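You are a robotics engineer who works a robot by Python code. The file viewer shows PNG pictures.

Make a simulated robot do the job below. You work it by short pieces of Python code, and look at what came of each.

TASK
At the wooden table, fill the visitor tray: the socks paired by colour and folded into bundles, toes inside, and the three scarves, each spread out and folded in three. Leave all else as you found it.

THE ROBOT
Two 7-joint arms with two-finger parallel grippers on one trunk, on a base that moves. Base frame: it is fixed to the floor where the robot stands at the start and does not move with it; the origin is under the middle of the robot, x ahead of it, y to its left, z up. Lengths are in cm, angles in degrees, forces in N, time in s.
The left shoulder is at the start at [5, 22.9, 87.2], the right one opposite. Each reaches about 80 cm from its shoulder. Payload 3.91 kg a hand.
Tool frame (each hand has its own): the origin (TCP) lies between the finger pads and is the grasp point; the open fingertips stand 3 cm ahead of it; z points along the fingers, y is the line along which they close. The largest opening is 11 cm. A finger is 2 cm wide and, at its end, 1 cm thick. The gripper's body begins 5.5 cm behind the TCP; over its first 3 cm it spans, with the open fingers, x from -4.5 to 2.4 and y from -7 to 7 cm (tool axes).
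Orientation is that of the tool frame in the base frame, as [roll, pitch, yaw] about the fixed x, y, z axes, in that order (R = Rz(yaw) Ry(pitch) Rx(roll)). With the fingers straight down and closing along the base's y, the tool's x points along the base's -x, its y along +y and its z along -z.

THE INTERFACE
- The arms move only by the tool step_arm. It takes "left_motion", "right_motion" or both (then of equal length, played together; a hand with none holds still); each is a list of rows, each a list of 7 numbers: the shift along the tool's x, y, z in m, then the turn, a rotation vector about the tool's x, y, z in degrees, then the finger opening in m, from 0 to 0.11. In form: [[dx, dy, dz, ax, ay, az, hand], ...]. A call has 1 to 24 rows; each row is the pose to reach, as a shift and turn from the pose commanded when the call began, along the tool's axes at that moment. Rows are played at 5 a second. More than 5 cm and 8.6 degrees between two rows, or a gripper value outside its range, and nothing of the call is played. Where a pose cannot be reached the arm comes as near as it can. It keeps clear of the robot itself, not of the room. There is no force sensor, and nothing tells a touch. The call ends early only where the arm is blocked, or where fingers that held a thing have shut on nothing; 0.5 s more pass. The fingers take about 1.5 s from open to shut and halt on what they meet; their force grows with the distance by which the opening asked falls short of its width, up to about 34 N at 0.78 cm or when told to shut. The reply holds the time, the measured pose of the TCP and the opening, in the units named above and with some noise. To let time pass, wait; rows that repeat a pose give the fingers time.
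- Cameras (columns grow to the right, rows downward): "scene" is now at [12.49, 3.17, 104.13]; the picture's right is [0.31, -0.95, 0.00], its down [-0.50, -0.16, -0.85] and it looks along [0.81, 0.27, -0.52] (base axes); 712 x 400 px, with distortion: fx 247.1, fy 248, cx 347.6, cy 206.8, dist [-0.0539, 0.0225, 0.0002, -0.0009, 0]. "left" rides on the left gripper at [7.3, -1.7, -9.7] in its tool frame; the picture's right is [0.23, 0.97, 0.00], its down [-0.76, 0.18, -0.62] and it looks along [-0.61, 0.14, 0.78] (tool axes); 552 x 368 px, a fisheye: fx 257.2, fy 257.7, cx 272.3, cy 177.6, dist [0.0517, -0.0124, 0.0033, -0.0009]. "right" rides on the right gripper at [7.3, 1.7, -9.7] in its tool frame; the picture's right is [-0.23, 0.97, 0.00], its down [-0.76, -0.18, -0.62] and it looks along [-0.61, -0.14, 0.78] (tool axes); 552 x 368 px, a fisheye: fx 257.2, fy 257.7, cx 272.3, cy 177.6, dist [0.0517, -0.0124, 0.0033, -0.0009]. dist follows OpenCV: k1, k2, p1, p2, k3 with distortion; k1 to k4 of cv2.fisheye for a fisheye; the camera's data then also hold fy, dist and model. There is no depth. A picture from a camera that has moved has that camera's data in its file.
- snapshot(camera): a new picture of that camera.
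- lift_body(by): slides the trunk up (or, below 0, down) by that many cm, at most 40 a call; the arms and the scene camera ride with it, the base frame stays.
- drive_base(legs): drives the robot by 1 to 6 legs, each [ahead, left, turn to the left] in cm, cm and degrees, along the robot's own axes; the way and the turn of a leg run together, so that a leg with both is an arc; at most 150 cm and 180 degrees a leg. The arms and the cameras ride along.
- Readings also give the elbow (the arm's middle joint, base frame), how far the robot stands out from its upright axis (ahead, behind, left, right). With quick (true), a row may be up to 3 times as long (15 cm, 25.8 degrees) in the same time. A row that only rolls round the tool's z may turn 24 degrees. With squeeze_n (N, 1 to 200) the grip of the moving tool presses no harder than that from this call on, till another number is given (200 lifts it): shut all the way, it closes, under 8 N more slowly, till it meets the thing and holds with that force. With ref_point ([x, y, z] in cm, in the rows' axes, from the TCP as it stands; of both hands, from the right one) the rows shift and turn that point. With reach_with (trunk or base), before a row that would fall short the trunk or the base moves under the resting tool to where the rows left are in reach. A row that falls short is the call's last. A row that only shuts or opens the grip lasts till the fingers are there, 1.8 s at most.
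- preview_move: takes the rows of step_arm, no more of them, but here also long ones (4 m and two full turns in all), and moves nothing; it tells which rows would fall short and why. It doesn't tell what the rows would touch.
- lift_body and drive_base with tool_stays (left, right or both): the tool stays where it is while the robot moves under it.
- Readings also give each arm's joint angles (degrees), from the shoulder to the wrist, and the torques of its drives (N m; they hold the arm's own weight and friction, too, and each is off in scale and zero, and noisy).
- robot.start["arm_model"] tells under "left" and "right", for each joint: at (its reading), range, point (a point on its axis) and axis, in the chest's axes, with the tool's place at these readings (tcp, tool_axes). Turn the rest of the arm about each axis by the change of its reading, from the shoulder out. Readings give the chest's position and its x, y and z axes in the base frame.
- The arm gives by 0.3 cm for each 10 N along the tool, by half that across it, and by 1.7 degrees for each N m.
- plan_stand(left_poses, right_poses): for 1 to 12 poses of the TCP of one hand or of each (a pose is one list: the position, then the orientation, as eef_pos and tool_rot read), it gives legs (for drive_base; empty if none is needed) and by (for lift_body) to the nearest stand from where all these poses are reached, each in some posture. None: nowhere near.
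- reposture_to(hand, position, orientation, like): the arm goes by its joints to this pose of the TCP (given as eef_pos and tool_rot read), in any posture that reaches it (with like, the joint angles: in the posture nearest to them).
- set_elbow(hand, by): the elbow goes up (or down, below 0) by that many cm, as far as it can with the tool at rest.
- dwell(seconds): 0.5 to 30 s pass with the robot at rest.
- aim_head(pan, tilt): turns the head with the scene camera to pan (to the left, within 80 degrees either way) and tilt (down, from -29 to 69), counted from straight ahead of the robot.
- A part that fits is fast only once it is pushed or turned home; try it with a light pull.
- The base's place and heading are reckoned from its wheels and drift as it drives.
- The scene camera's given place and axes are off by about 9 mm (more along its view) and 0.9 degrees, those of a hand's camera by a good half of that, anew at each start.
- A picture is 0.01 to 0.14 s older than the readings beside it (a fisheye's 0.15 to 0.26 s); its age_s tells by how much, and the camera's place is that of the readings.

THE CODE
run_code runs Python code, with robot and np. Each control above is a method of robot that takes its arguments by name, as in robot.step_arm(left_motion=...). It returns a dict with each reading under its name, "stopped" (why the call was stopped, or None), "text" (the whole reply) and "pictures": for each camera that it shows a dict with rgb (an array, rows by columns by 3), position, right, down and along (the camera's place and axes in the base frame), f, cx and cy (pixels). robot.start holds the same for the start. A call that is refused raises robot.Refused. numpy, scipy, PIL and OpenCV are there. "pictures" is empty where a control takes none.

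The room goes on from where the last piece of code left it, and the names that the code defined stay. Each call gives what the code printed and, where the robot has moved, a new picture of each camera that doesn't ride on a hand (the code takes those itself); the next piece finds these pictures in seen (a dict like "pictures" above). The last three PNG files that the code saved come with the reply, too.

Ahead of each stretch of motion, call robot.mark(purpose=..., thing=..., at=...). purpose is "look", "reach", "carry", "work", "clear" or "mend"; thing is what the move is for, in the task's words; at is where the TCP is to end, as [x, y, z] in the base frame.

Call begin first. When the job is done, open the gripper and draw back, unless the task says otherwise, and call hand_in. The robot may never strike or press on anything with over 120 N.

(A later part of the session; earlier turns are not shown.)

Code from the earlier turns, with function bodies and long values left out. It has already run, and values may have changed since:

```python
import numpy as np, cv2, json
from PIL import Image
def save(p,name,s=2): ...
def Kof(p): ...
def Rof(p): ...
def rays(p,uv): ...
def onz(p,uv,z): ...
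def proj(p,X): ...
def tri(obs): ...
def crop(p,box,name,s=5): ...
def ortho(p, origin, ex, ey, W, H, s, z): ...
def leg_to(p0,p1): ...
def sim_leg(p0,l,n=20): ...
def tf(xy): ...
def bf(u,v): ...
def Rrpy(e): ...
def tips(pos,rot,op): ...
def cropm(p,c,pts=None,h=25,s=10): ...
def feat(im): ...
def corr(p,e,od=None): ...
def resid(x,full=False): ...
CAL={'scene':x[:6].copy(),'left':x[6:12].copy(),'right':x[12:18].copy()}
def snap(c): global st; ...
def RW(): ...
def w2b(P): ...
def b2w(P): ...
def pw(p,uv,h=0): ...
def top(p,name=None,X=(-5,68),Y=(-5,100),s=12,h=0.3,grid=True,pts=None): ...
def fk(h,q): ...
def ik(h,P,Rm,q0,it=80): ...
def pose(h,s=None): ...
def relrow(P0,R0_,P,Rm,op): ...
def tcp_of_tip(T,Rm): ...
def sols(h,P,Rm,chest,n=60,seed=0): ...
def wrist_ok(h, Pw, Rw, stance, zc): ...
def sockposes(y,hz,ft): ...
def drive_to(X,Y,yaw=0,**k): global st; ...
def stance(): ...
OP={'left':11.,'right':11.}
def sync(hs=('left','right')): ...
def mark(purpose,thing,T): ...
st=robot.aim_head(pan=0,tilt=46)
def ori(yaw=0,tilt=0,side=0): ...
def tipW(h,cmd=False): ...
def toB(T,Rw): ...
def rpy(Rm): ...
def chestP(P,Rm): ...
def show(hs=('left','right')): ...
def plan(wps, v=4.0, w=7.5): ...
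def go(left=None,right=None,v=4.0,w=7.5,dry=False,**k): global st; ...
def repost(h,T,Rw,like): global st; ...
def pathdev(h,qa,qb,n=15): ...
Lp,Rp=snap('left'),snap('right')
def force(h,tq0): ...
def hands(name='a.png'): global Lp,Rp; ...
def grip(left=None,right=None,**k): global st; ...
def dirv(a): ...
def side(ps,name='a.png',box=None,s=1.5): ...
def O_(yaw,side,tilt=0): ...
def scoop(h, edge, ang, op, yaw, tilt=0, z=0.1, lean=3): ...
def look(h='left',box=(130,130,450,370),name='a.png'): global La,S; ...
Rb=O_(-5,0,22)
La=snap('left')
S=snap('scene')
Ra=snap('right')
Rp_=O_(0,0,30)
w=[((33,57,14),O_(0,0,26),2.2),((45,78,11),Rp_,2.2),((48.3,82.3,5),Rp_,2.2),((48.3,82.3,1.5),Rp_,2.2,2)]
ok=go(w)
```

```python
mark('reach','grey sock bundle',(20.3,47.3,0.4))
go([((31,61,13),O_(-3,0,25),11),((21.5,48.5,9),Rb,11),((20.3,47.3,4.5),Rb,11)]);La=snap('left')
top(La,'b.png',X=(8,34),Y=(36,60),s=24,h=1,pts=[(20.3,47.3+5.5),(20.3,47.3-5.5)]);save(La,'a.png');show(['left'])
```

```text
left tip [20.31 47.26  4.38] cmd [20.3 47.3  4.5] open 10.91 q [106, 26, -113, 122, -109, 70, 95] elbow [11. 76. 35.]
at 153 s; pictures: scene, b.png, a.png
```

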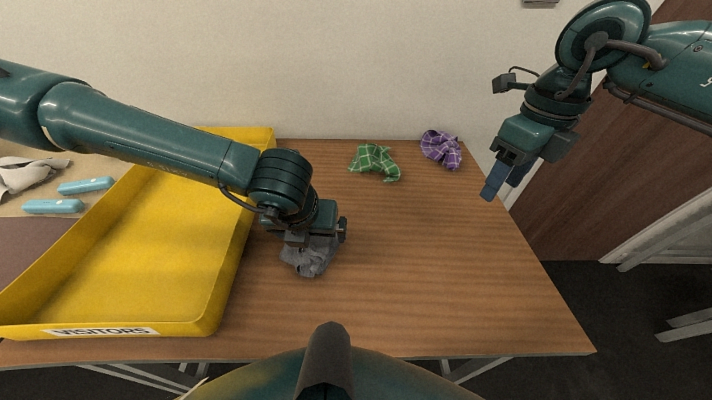

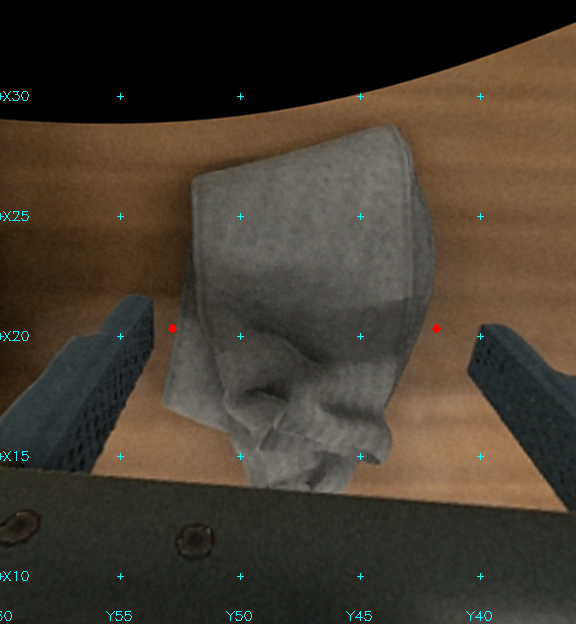

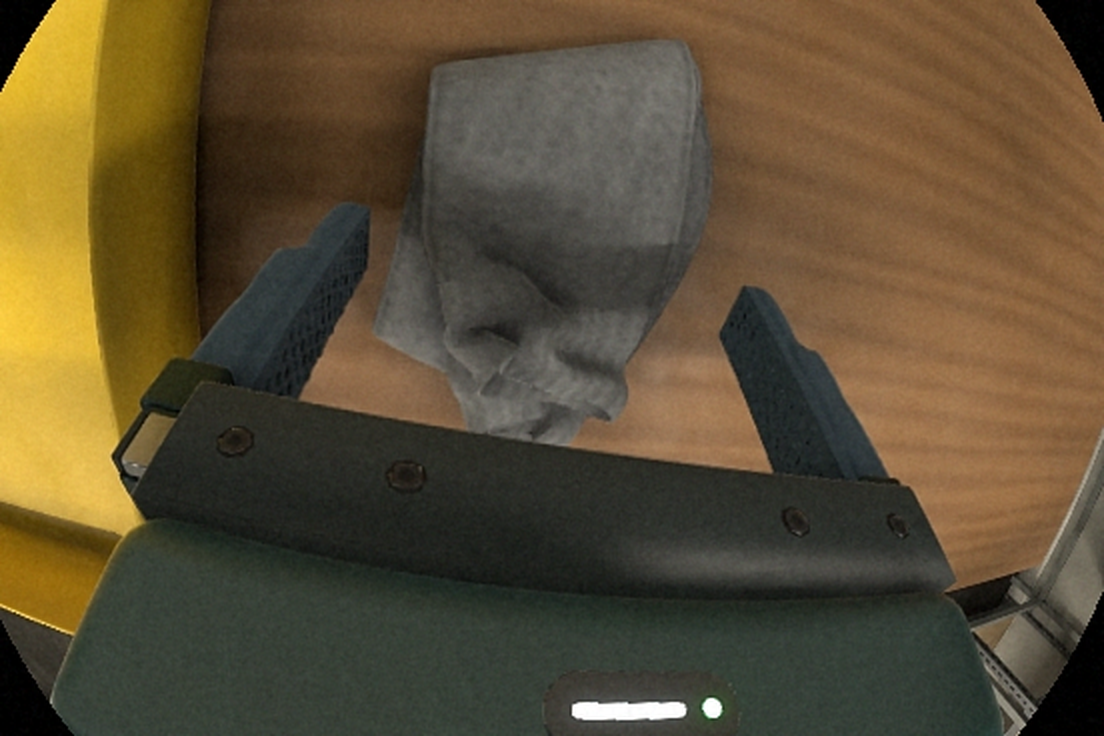

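```python
go([((20.3,47.4,0.5),Rb,11,3)])
mark('work','grey sock bundle',(20.3,47.4,0.5));grip(left=2.2);show(['left'])
if st['left_opening']>3: grip(left=2.2);show(['left'])
mark('carry','grey sock bundle',(27,53,13))
go([((20.6,47.6,6),Rb,2.2),((27,53,13),O_(-3,0,24),2.2)],v=3);show(['left']);look()
```

```text
left tip [20.31 47.57  0.6 ] cmd [20.3 47.4  0.5] open 2.29 q [102, 25, -116, 121, -115, 68, 98] elbow [12. 76. 33.]
left tip [27.09 53.05 12.9 ] cmd [27. 53. 13.] open 2.23 q [115, 37, -110, 114, -97, 71, 75] elbow [ 7. 81. 38.]
at 158 s; pictures: scene, a.png
```

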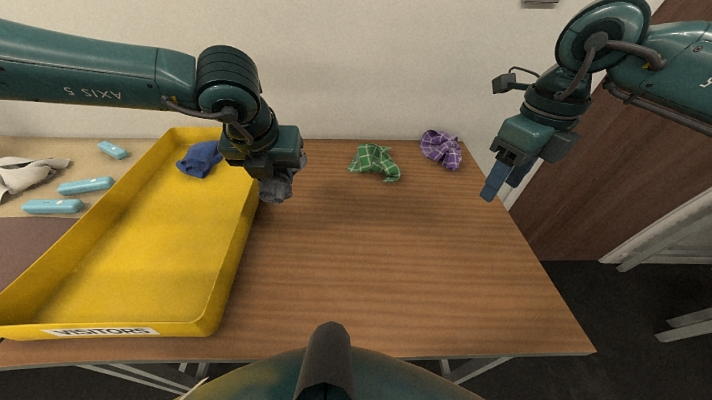

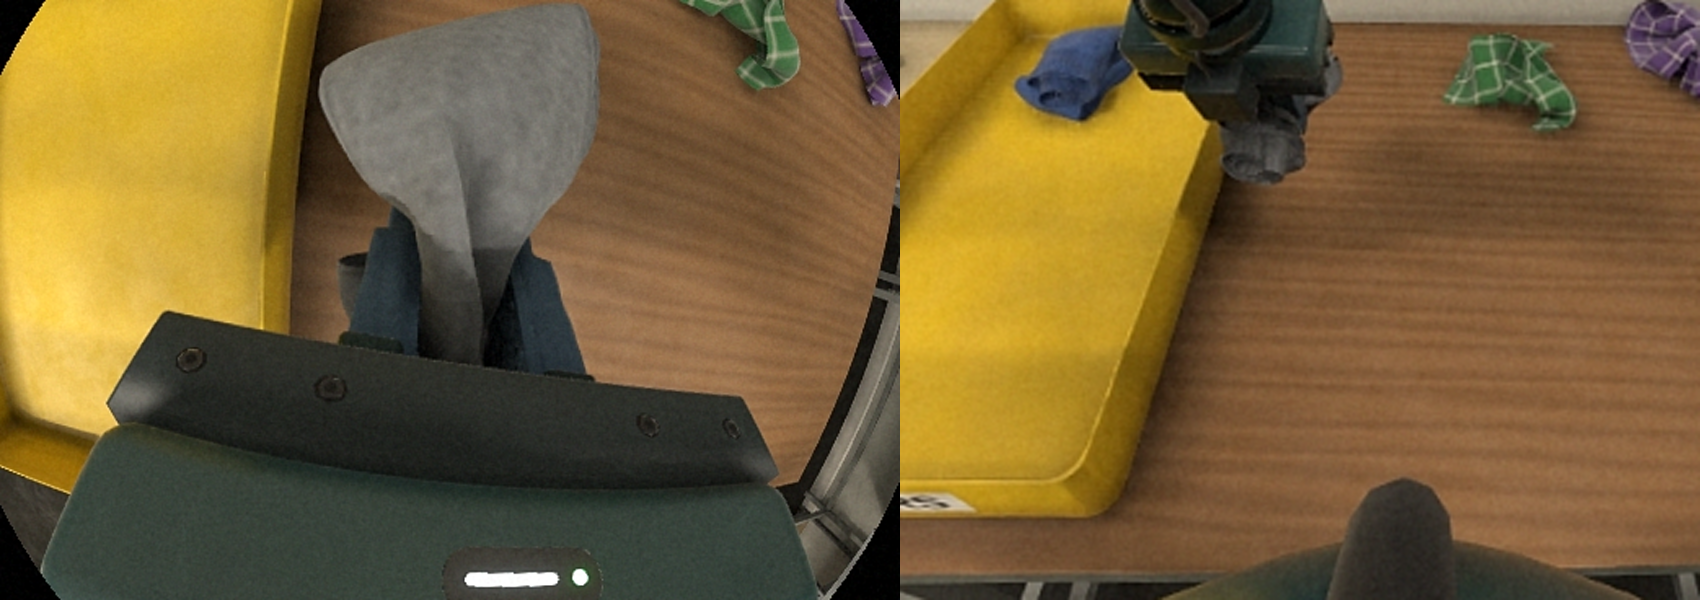

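```python
Rp_=O_(0,0,27)
w=[((38,65,13.5),O_(0,0,26),2.2),((46.5,69.5,9),Rp_,2.2),((48.3,69.8,4.5),Rp_,2.2),((48.3,69.8,1.5),Rp_,2.2,2)]
mark('carry','grey sock bundle',w[-1][0]);ok=go(w);show(['left'])
if ok:
    mark('clear','grey sock bundle',(46,70,14))
    go([((48.3,69.8,1.5),Rp_,9.5,6),((47,69.8,7),Rp_,9.5),((46,69,15),O_(0,0,27),9)]);show(['left'])
look(box=(100,100,340,280))
```

```text
left tip [48.4  69.81  1.33] cmd [48.3 69.8  1.5] open 2.23 q [91, 32, -109, 55, -91, 51, 27] elbow [11. 79. 28.]
left tip [46.12 69.01 14.78] cmd [46. 69. 15.] open 8.93 q [106, 37, -107, 66, -88, 64, 30] elbow [ 9. 81. 35.]
at 164 s; pictures: scene, a.png
```

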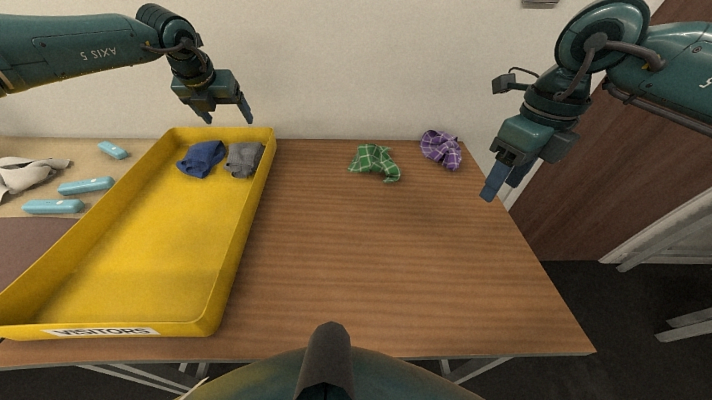

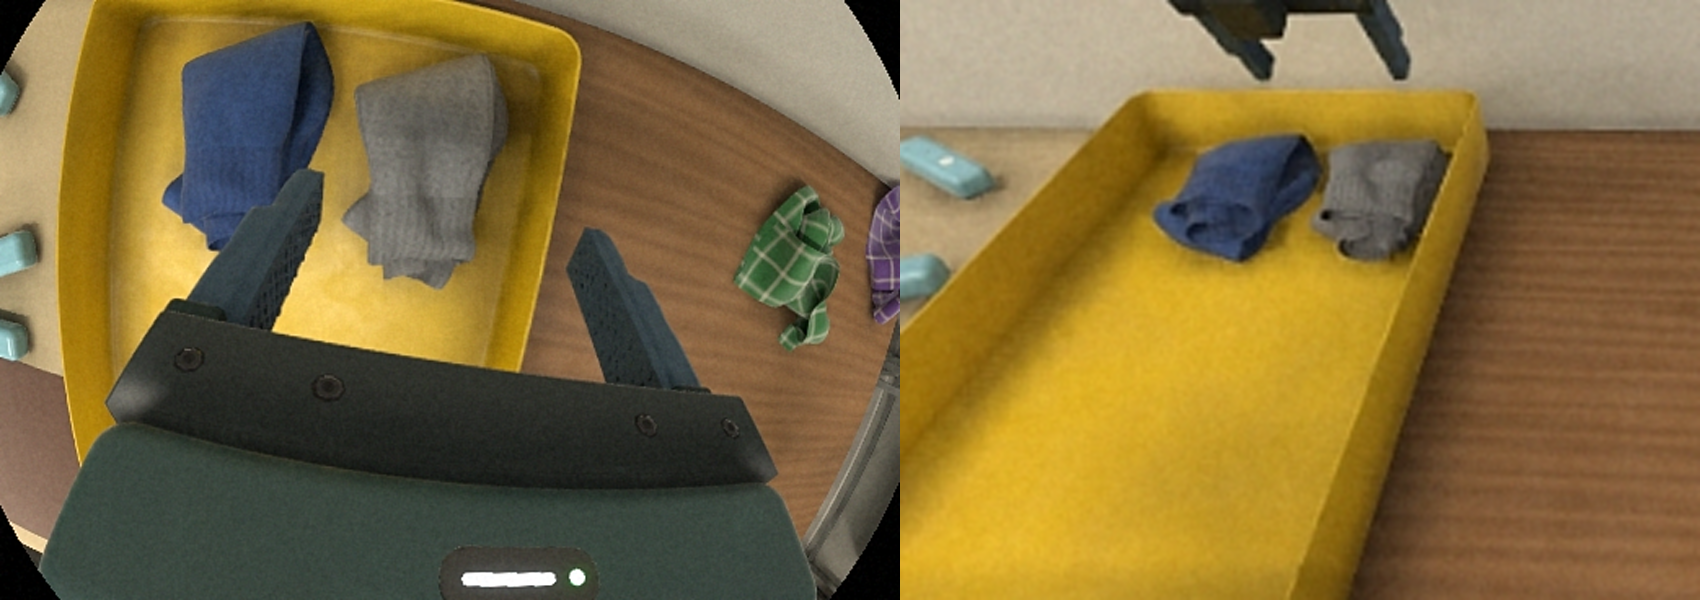

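```python
mark('reach','green scarf',(44,42,12))
drive_to(-22.3,31.5,0)
S=snap('scene')
go([((45,43,11),O_(-10,0,25),4)],[((43,20.5,11),O_(15,0,22),4)]);show();hands()
Image.fromarray(np.hstack([top(Lp,X=(36,62),Y=(18,44),s=28,h=1),top(Rp,X=(36,62),Y=(18,44),s=28,h=1)])).save('b.png');crop(S,(290,115,440,200),'c.png',8)
```

```text
stopped None at [-22.64  31.63   0.1   28.05]
left tip [45.   43.04 11.07] cmd [45. 43. 11.] open 4.0 q [101, 19, -105, 62, -89, 64, 35] elbow [12. 63. 33.]
right tip [42.95 20.43 11.03] cmd [43.  20.5 11. ] open 3.94 q [90, 22, -84, 65, -103, 77, 29] elbow [12. -1. 28.]
at 169 s; pictures: scene, a.png, b.png, c.png
```

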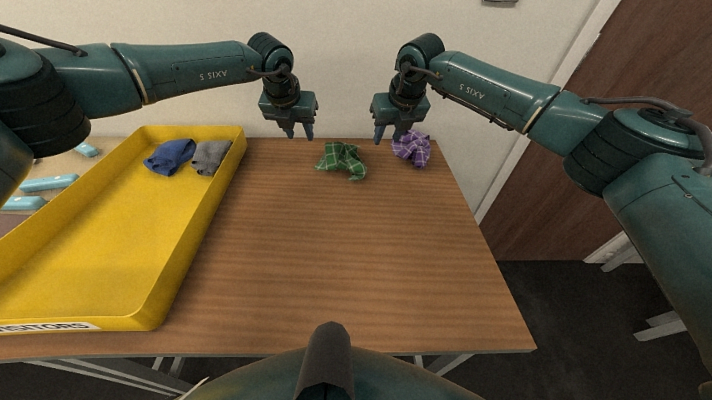

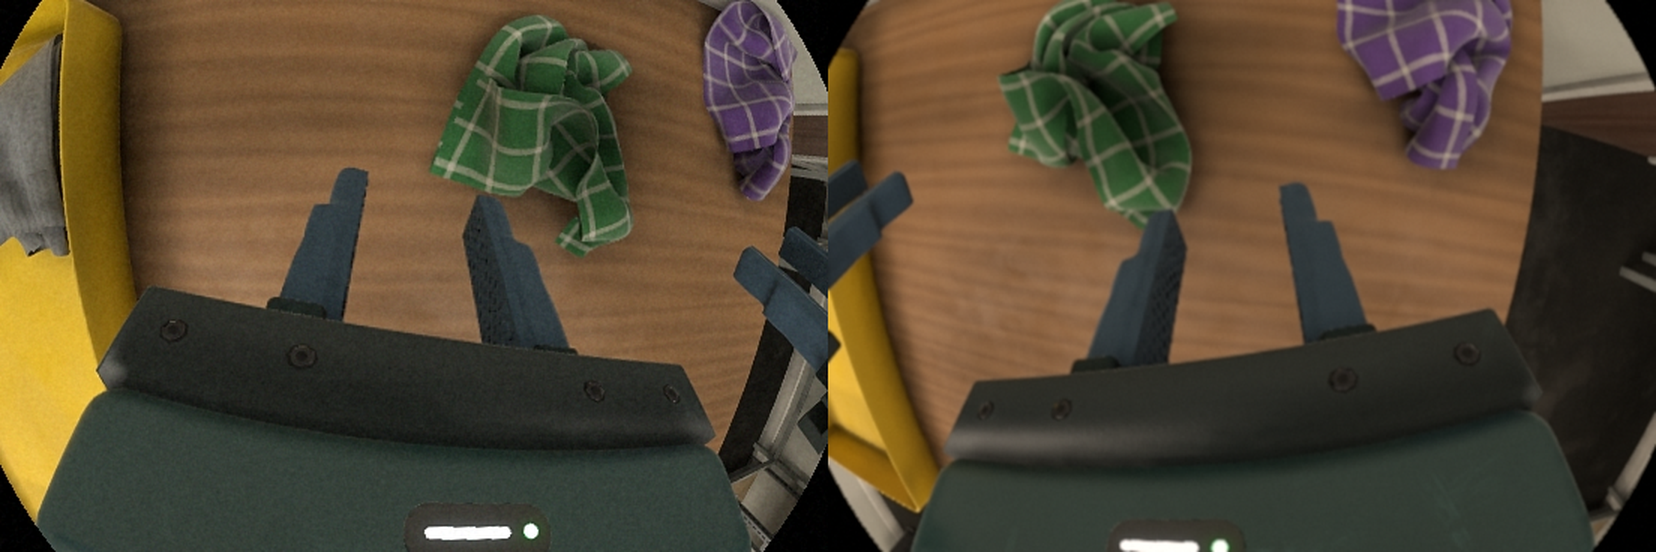

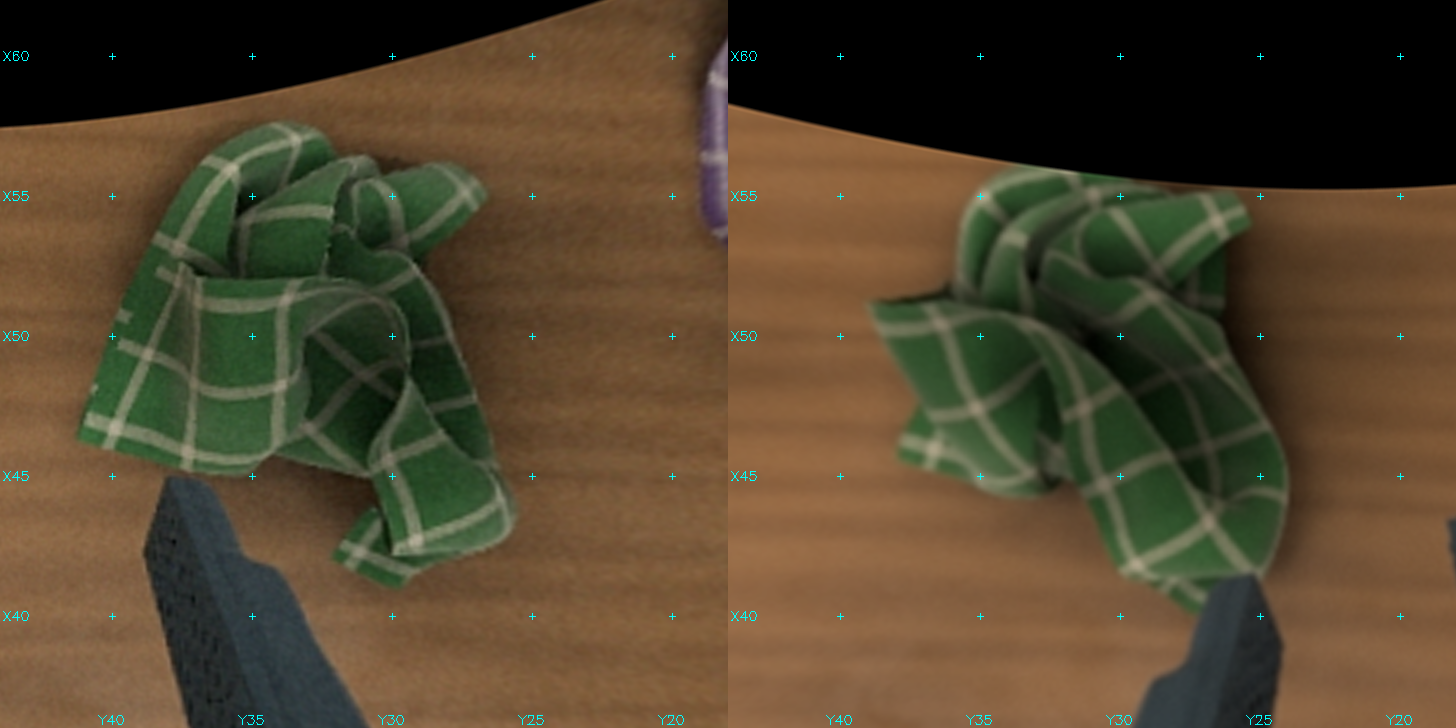

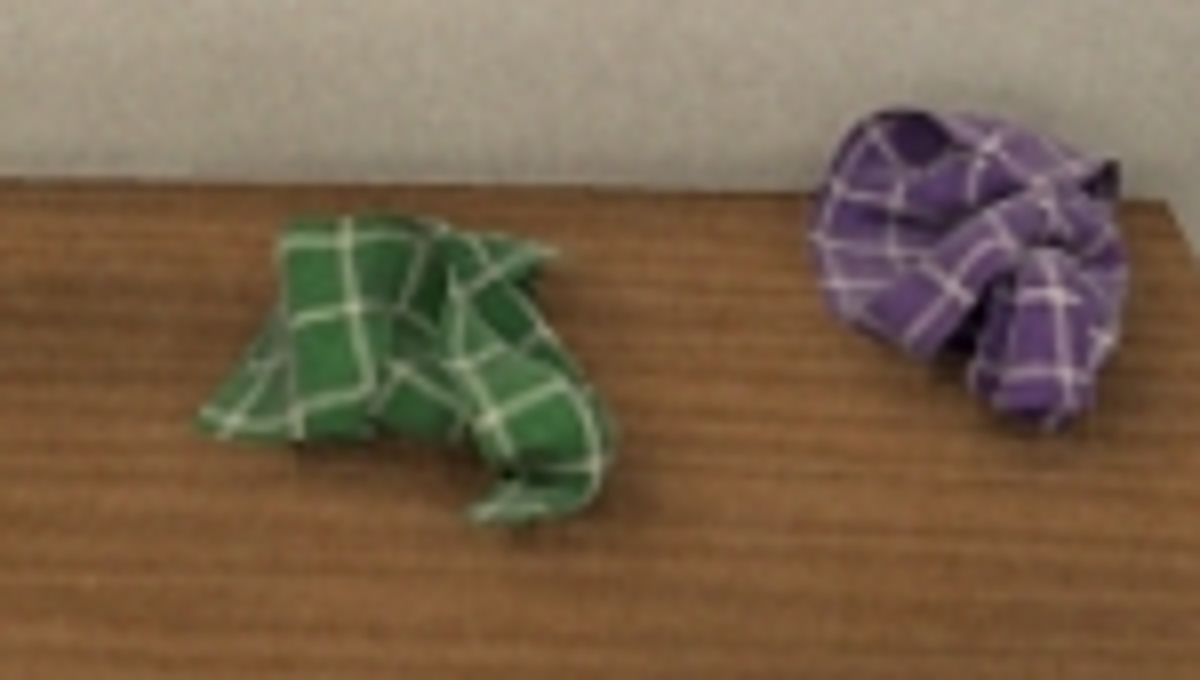

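```python
def zoom(p,box,s=6,gam=0.75,ticks=10):
    im=np.array(Image.fromarray(p['rgb']).crop(box).resize(((box[2]-box[0])*s,(box[3]-box[1])*s),Image.LANCZOS))
    im=np.clip(255*(im/255.)**gam,0,255).astype(np.uint8)
    for u in range((box[0]//ticks+1)*ticks,box[2],ticks):
        X_=int((u-box[0]+.5)*s);cv2.line(im,(X_,0),(X_,6),(0,0,255),1)
        if u%(2*ticks)==0: cv2.putText(im,str(u),(X_-14,20),0,0.45,(0,0,255),1)
    for v in range((box[1]//ticks+1)*ticks,box[3],ticks):
        Y_=int((v-box[1]+.5)*s);cv2.line(im,(0,Y_),(6,Y_),(0,0,255),1)
        if v%(2*ticks)==0: cv2.putText(im,str(v),(8,Y_+4),0,0.45,(0,0,255),1)
    return im
def avg(c,n=4):
    ps=[snap(c) for i in range(n)];q=dict(ps[-1]);q['rgb']=np.mean([p['rgb'].astype(float) for p in ps],0).round().astype(np.uint8)
    for k in('position','right','down','along'): q[k]=np.mean([p[k] for p in ps],0)
    return q
Lp,Rp,S=avg('left'),avg('right'),avg('scene')
Image.fromarray(np.hstack([zoom(Lp,(275,0,435,180),5),zoom(Rp,(100,0,260,180),5)])).save('a.png')
```

```text
at 169 s; pictures: a.png
```

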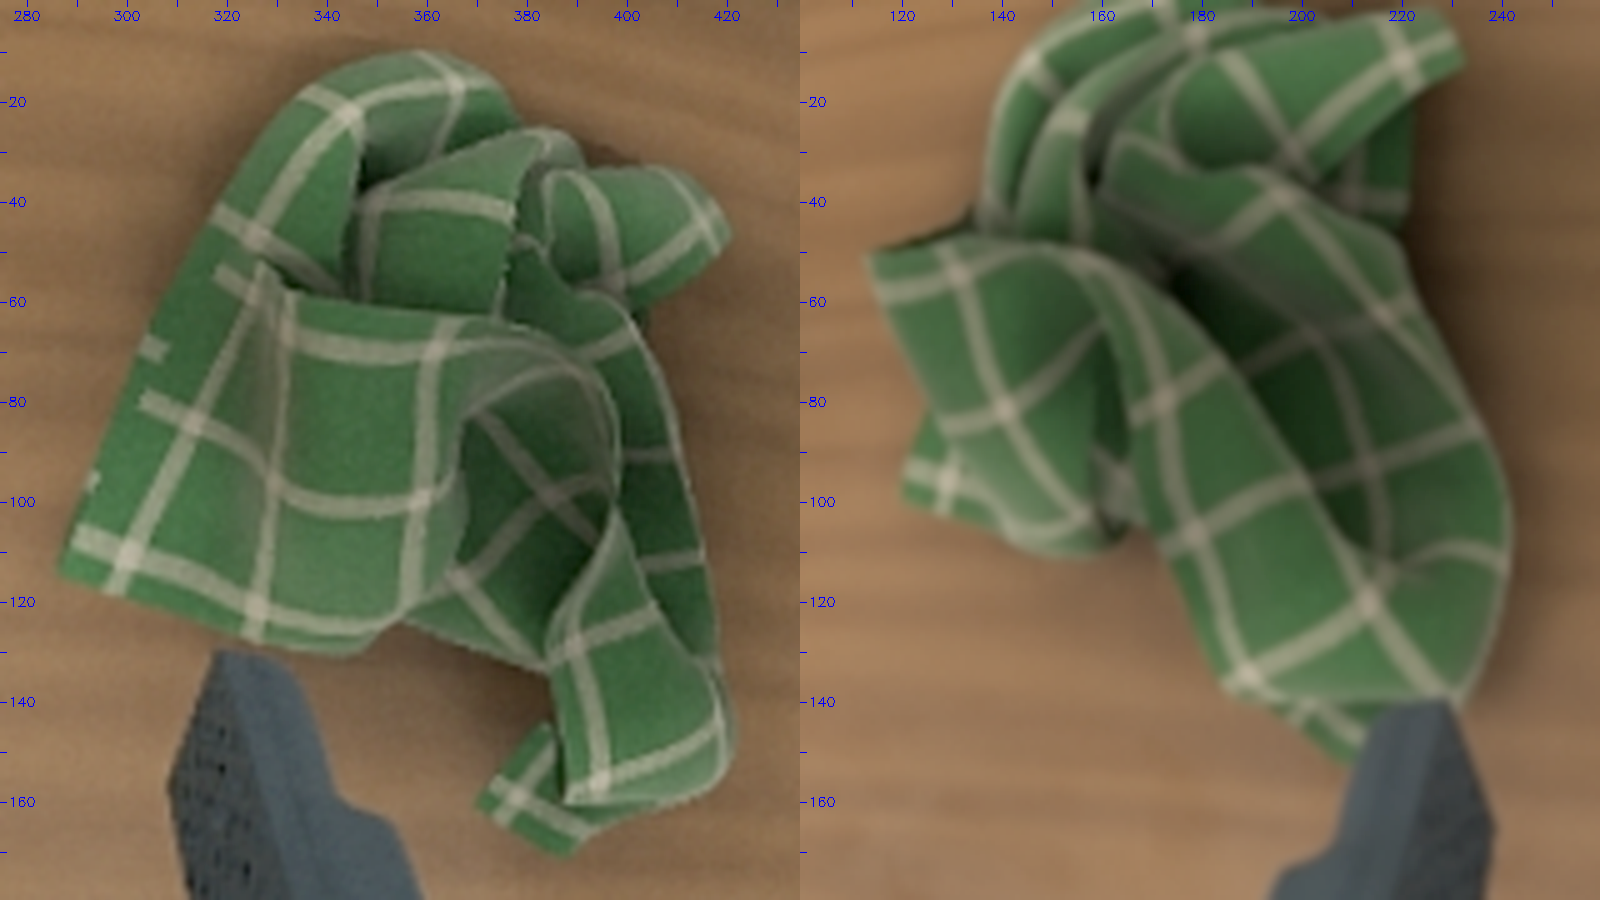

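```python
def T3(*obs): X,e=tri(obs);return np.round(b2w(X),2),e
print('B',T3((Lp,(370,160)),(S,(348.5,179.4))))
print('B2',T3((Lp,(388,171)),(Rp,(209,152))))
print('E',T3((Lp,(394,155)),(Rp,(189,135))))
print('D',T3((Lp,(421,46)),(Rp,(232,11))),T3((Lp,(416,45)),(Rp,(220,12))))
print('A',T3((Lp,(286,115)),(Rp,(120,99))))
print('C',T3((Lp,(326,52)),(Rp,(112,51))))
print('Bcross',pw(Lp,[(378,159)],0.5),pw(Lp,[(378,159)],1.5))
Image.fromarray(zoom(S,(305,130,385,190),12)).save('a.png')
```

```text
B (array([41.99, 30.25, -0.95]), [0.81, 0.81])
B2 (array([40.  , 28.13, -1.56]), [0.43, 0.43])
E (array([42.33, 29.33,  1.23]), [0.49, 0.49])
D (array([55.06, 25.74, -0.29]), [0.47, 0.47]) (array([54.83, 26.84,  0.23]), [0.47, 0.47])
A (array([45.95, 40.75, -2.67]), [0.28, 0.28])
C (array([51.52, 38.06,  2.49]), [0.7, 0.7])
Bcross [[42.2  30.91  0.5 ]] [[42.37 31.46  1.5 ]]
at 169 s; pictures: a.png
```

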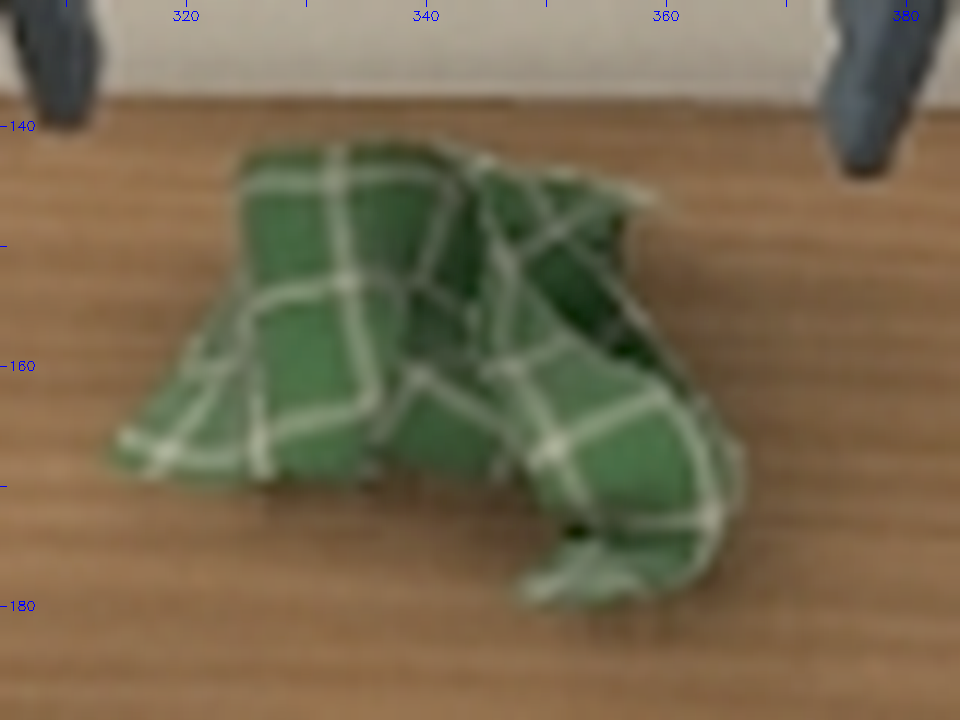

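```python
LOG=[]
_snap=snap
def snap(c):
    r_=robot.snapshot(camera=c);p=r_['pictures'][c];LOG.append((c,p,{k:v for k,v in st.items() if k not in('pictures','text')}));return corr(p,CAL[c])
for c in('left','right','scene'): snap(c)
print(pw(S,[(348.5,179.4)],0.3),pw(Lp,[(370,160)],0.3))
mark('reach','green scarf, corner',(41.3,31,5))
go([((41.3,31,5),O_(-20,0,18),3.2)],[((33,11,12),O_(15,0,10),4)]);show()
Lp,Rp,S=avg('left',3),avg('right',2),avg('scene',2)
Image.fromarray(np.hstack([zoom(Lp,(170,0,400,200),4),top(Lp,X=(35,55),Y=(22,42),s=40,h=0.5)])).save('a.png')
```

```text
[[41.1  29.59  0.3 ]] [[42.02 31.77  0.3 ]]
left tip [41.25 31.07  5.01] cmd [41.3 31.   5. ] open 3.22 q [94, 2, -104, 51, -87, 66, 30] elbow [13. 54. 30.]
right tip [32.96 10.97 12.07] cmd [33. 11. 12.] open 3.94 q [92, 41, -83, 87, -94, 89, 30] elbow [  7. -10.  29.]
at 170 s; pictures: scene, a.png
```

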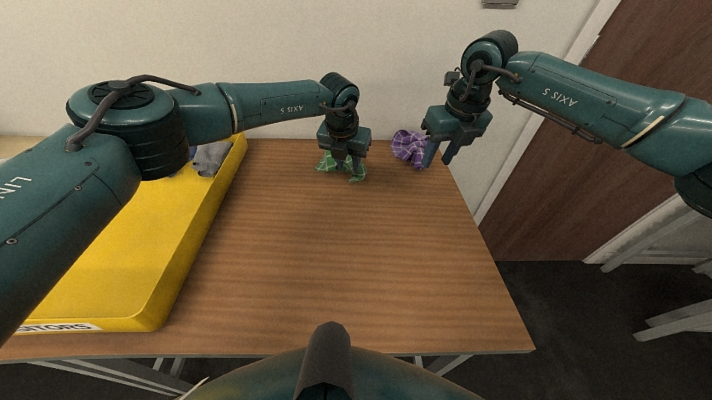

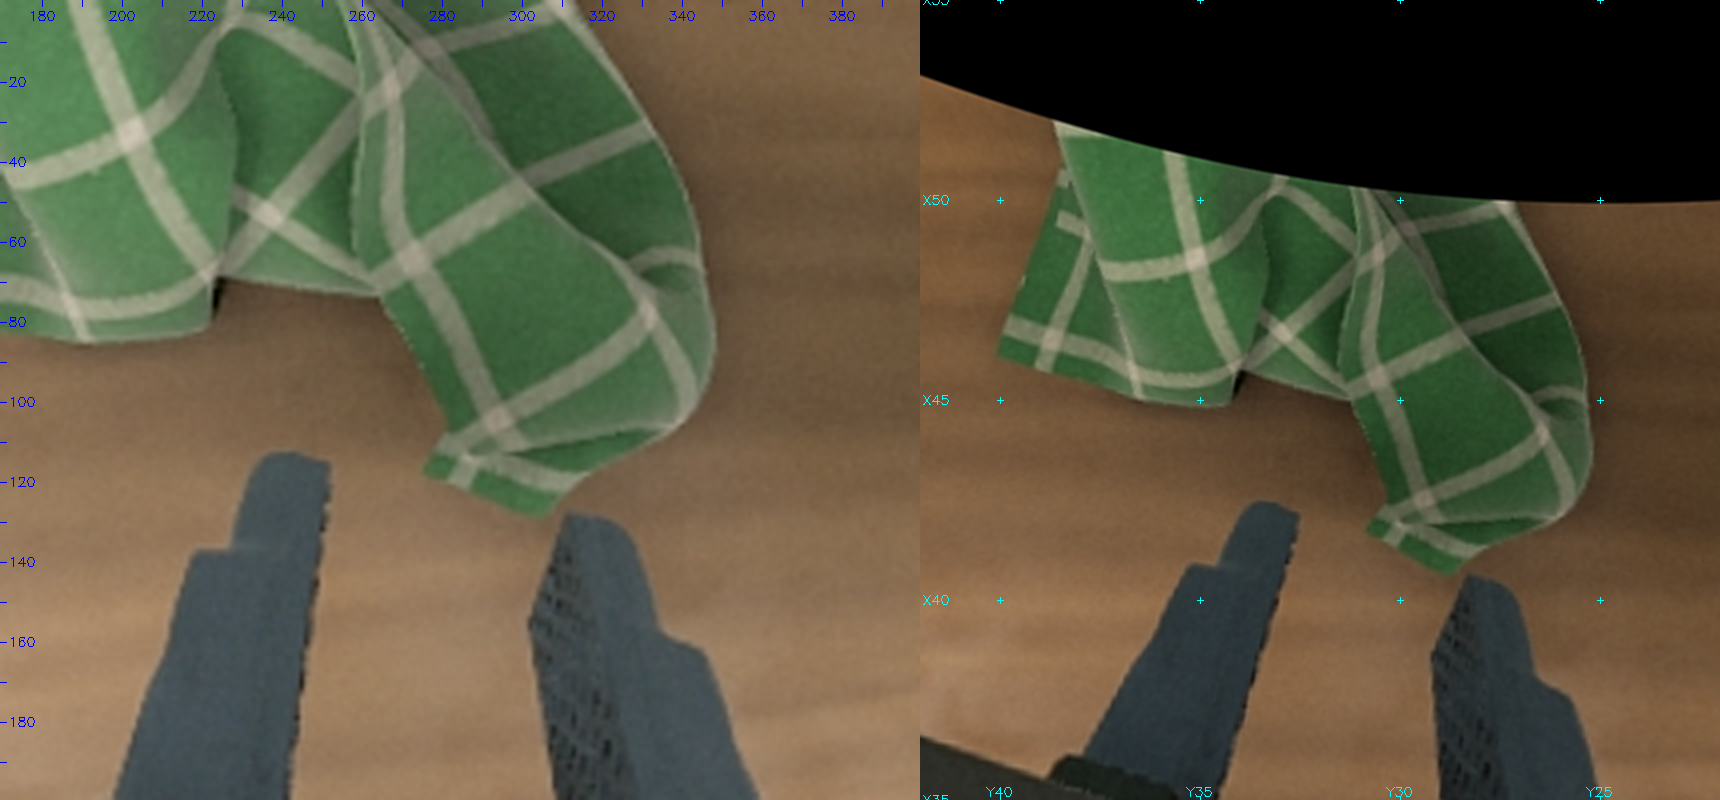

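```python
def tipsnow(h): return tips(st[h+'_eef_pos'],st[h+'_tool_rot'],st[h+'_opening'])
def mk(im,box,s,uv):
    for i,q in enumerate(uv):
        xy=(int((q[0]-box[0]+.5)*s),int((q[1]-box[1]+.5)*s));cv2.circle(im,xy,3,(255,0,0),-1)
    return im
b1=(315,140,385,195);b2=(405,125,475,180)
Image.fromarray(np.hstack([mk(zoom(S,b1,12),b1,12,proj(S,tipsnow('left'))),mk(zoom(S,b2,12),b2,12,proj(S,tipsnow('right')))])).save('a.png')
Image.fromarray(np.hstack([top(Lp,X=(20,66),Y=(-5,66),s=11,h=0),top(Rp,X=(20,66),Y=(-5,66),s=11,h=0)])).save('b.png');top(S,'c.png',X=(-3,66),Y=(-5,95),s=11,h=0)
```

```text
at 170 s; pictures: a.png, b.png, c.png
```

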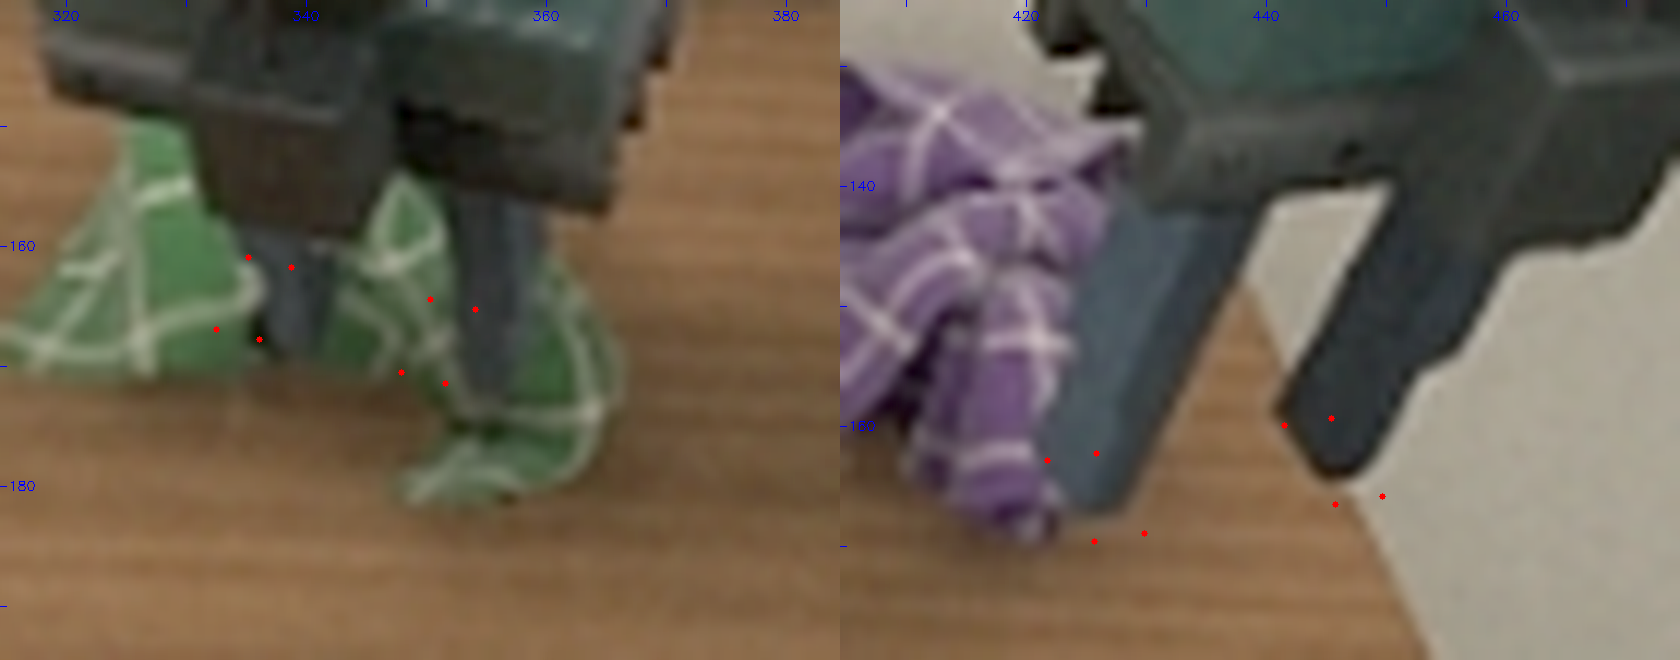

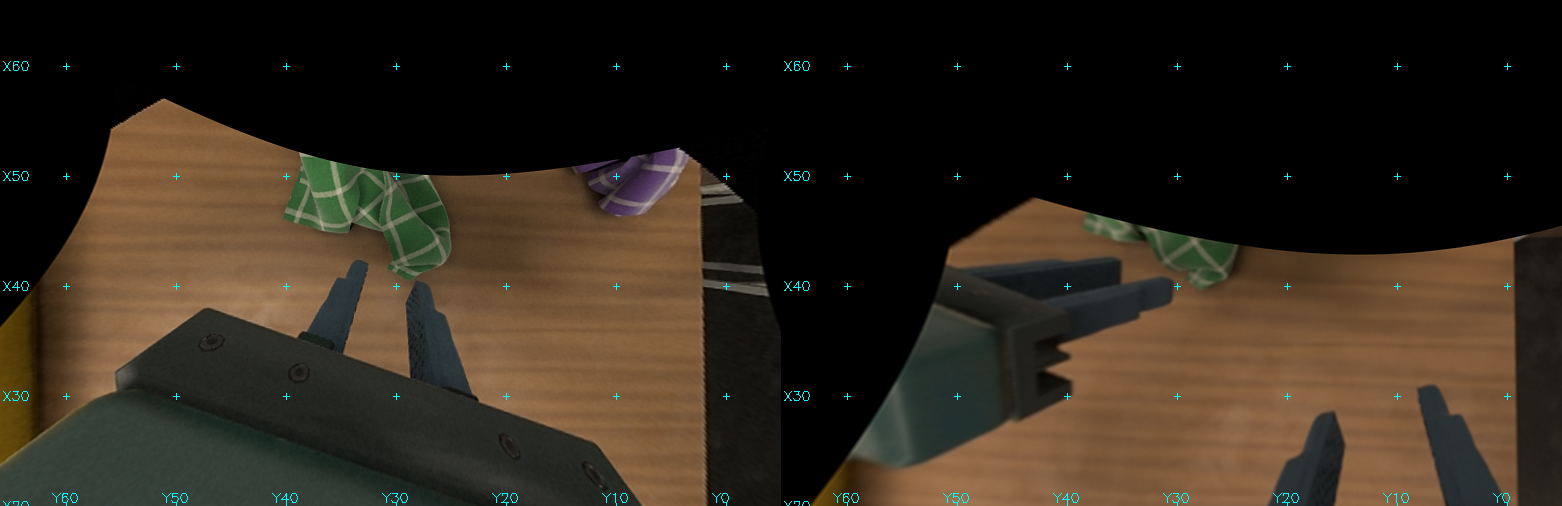

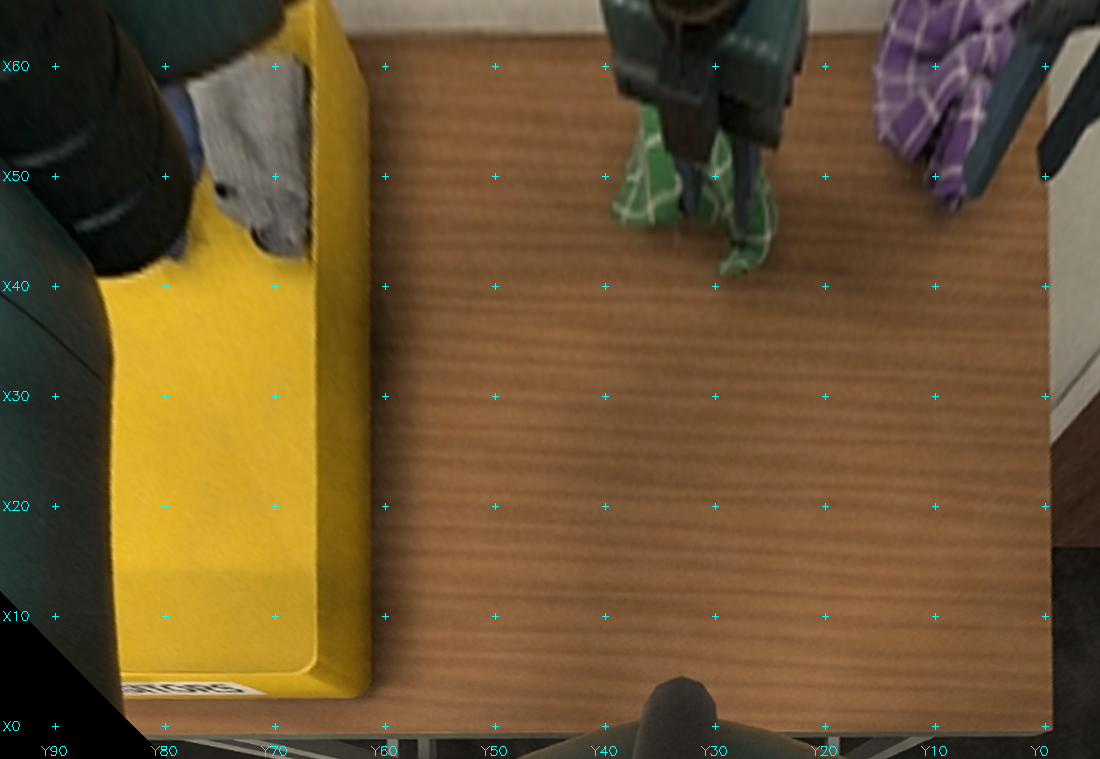

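```python
Rc=O_(-25,0,17)
mark('reach','green scarf, corner',(42,29.5,0.4))
go([((41.6,29.7,2.5),Rc,3.6),((42,29.5,0.35),Rc,3.6,2)]);show(['left']);La=snap('left')
mark('work','green scarf, corner',(42,29.5,0.4));grip(left=0);show(['left']);Lb=snap('left')
side([La,Lb],box=(150,20,400,220),s=3)
```

```text
left tip [41.92 29.56  0.6 ] cmd [42.   29.5   0.35] open 3.63 q [88, -4, -104, 40, -86, 64, 20] elbow [13. 51. 27.]
left tip [41.96 29.49  0.64] cmd [42.   29.5   0.35] open 0.22 q [88, -3, -104, 40, -86, 63, 20] elbow [13. 51. 27.]
at 176 s; pictures: scene, a.png
```

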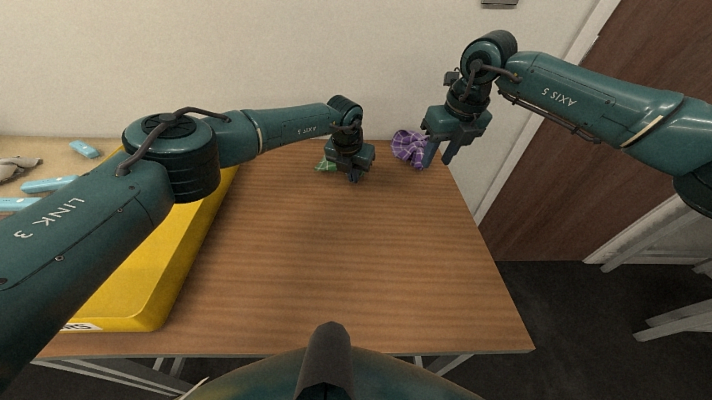

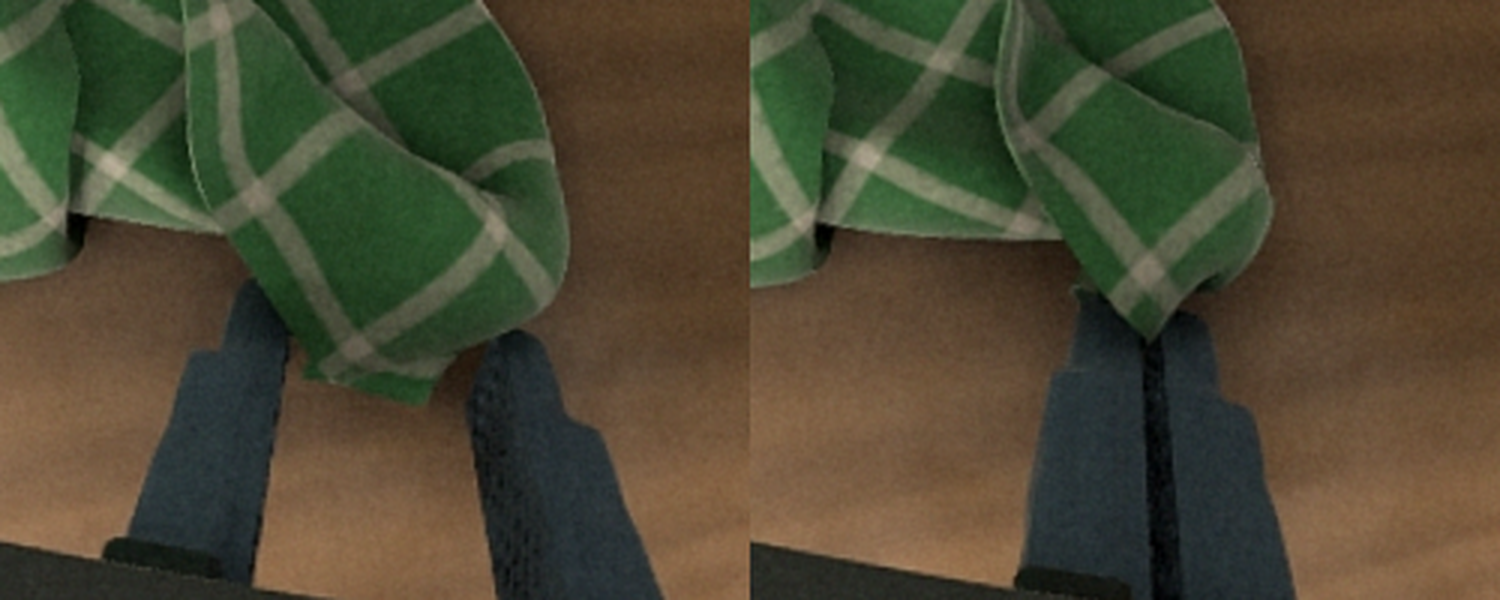

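```python
w=[((42,30.5,10),O_(-25,0,22),0),((40,32,25),O_(-25,0,35),0),((36,34,43),O_(-25,0,52),0)]
go(w,dry=True)
mark('work','green scarf, spread out',w[-1][0]);go(w,v=4);show()
Lp,Rp,S=avg('left',2),avg('right',2),avg('scene',3)
Image.fromarray(zoom(S,(230,0,430,230),5)).save('a.png');side([Lp,Rp],'b.png')
```

```text
12 rows: every row is in reach
left tip [35.94 34.03 43.05] cmd [36. 34. 43.] open 0.22 q [126, 24, -89, 81, -90, 68, 39] elbow [ 6. 65. 46.]
right tip [32.97 10.95 12.03] cmd [33. 11. 12.] open 3.94 q [92, 41, -83, 86, -94, 89, 30] elbow [  7. -10.  29.]
at 180 s; pictures: scene, a.png, b.png
```

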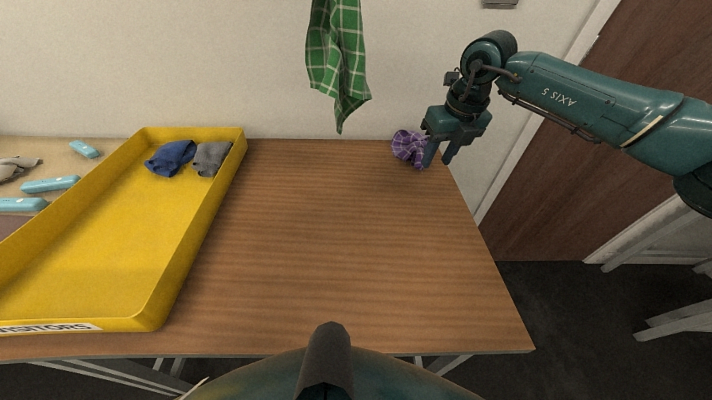

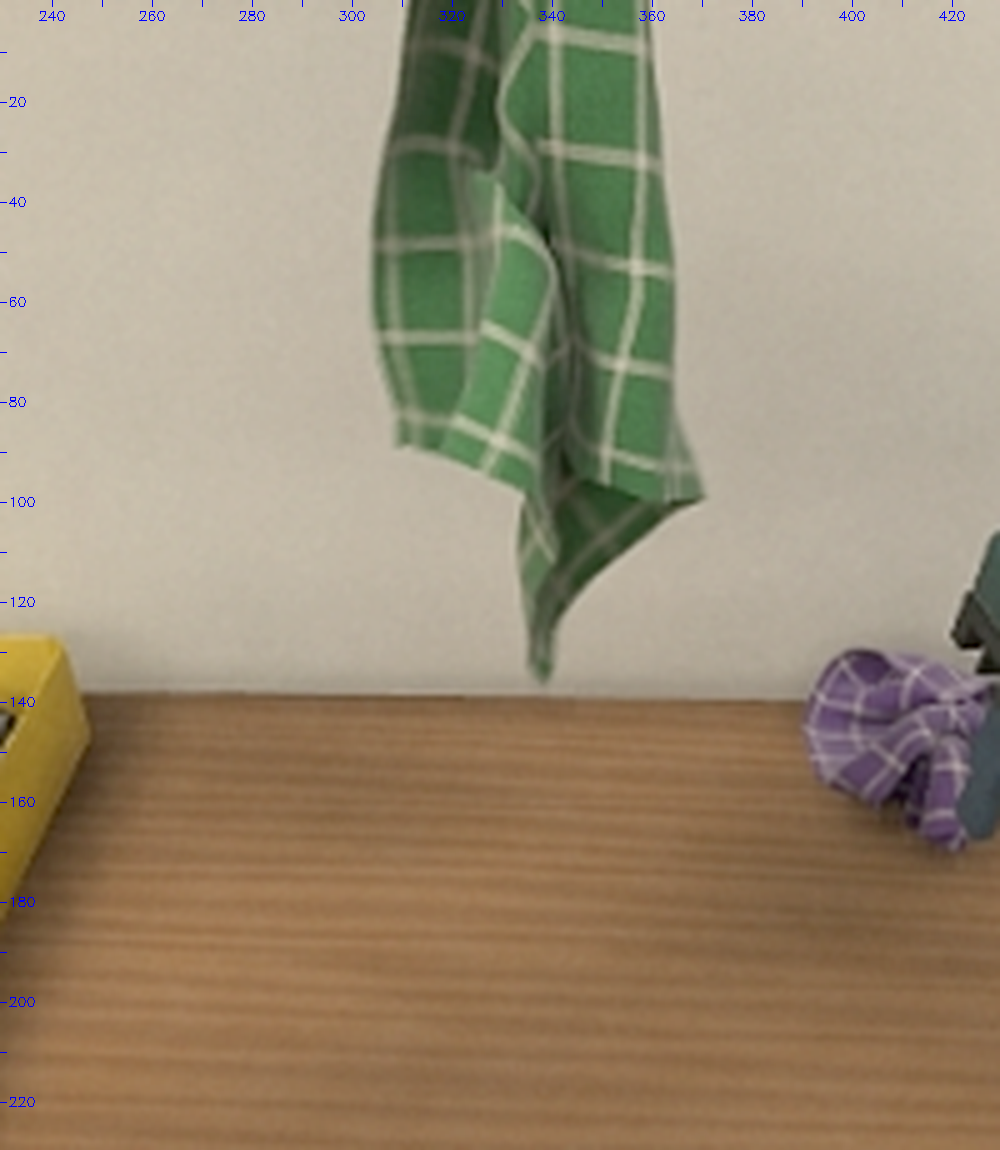

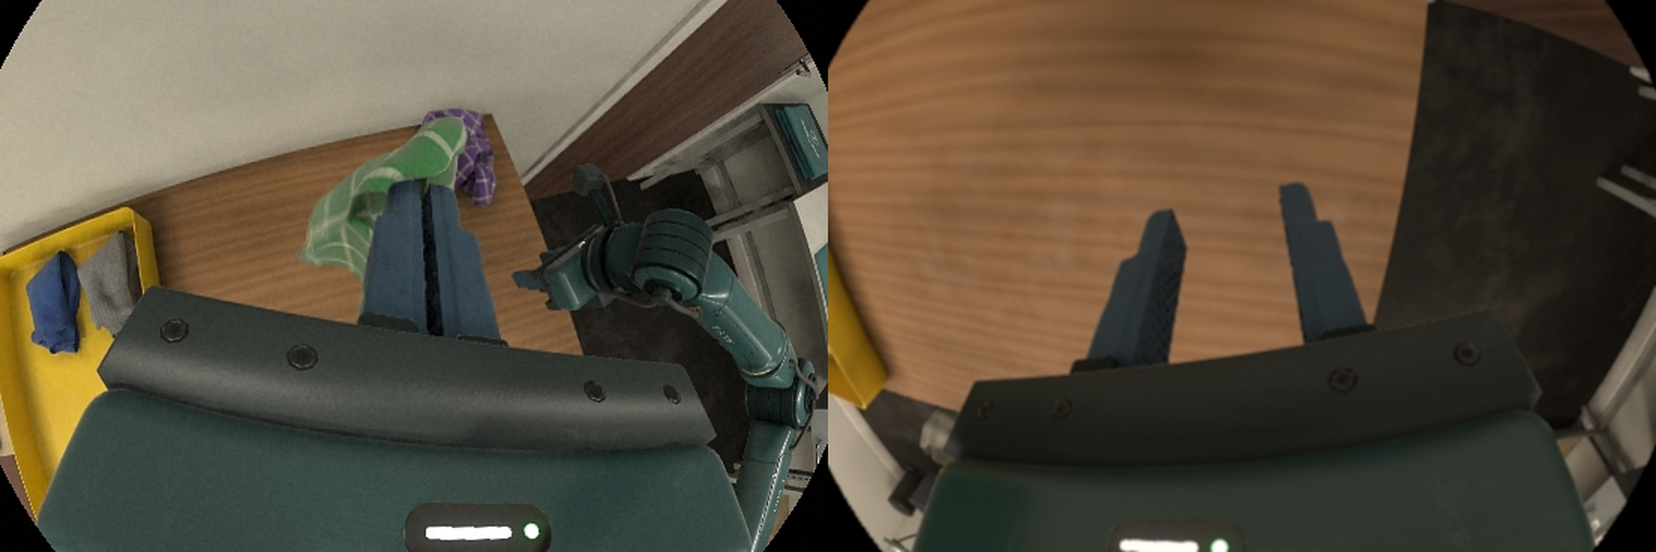

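```python
wl=[((29,39,37),O_(-25,0,45),0)];wr=[((29,21,22),O_(90,0,50),7)]
go(wl,wr,dry=True)
mark('reach','green scarf, second corner',wr[-1][0]);go(wl,wr);show()
Lp,Rp,S=avg('left',2),avg('right',2),avg('scene',3)
Image.fromarray(np.hstack([zoom(S,(260,20,440,220),4),zoom(Rp,(150,0,380,200),4)])).save('a.png');side([Lp,Rp],'b.png')
```

```text
12 rows: every row is in reach
left tip [28.99 39.   37.06] cmd [29. 39. 37.] open 0.22 q [127, 37, -90, 102, -87, 72, 45] elbow [ 3. 72. 44.]
right tip [29.01 20.93 22.09] cmd [29. 21. 22.] open 7.04 q [80, 44, -60, 86, -61, 79, -48] elbow [  6. -11.  25.]
at 186 s; pictures: scene, a.png, b.png
```

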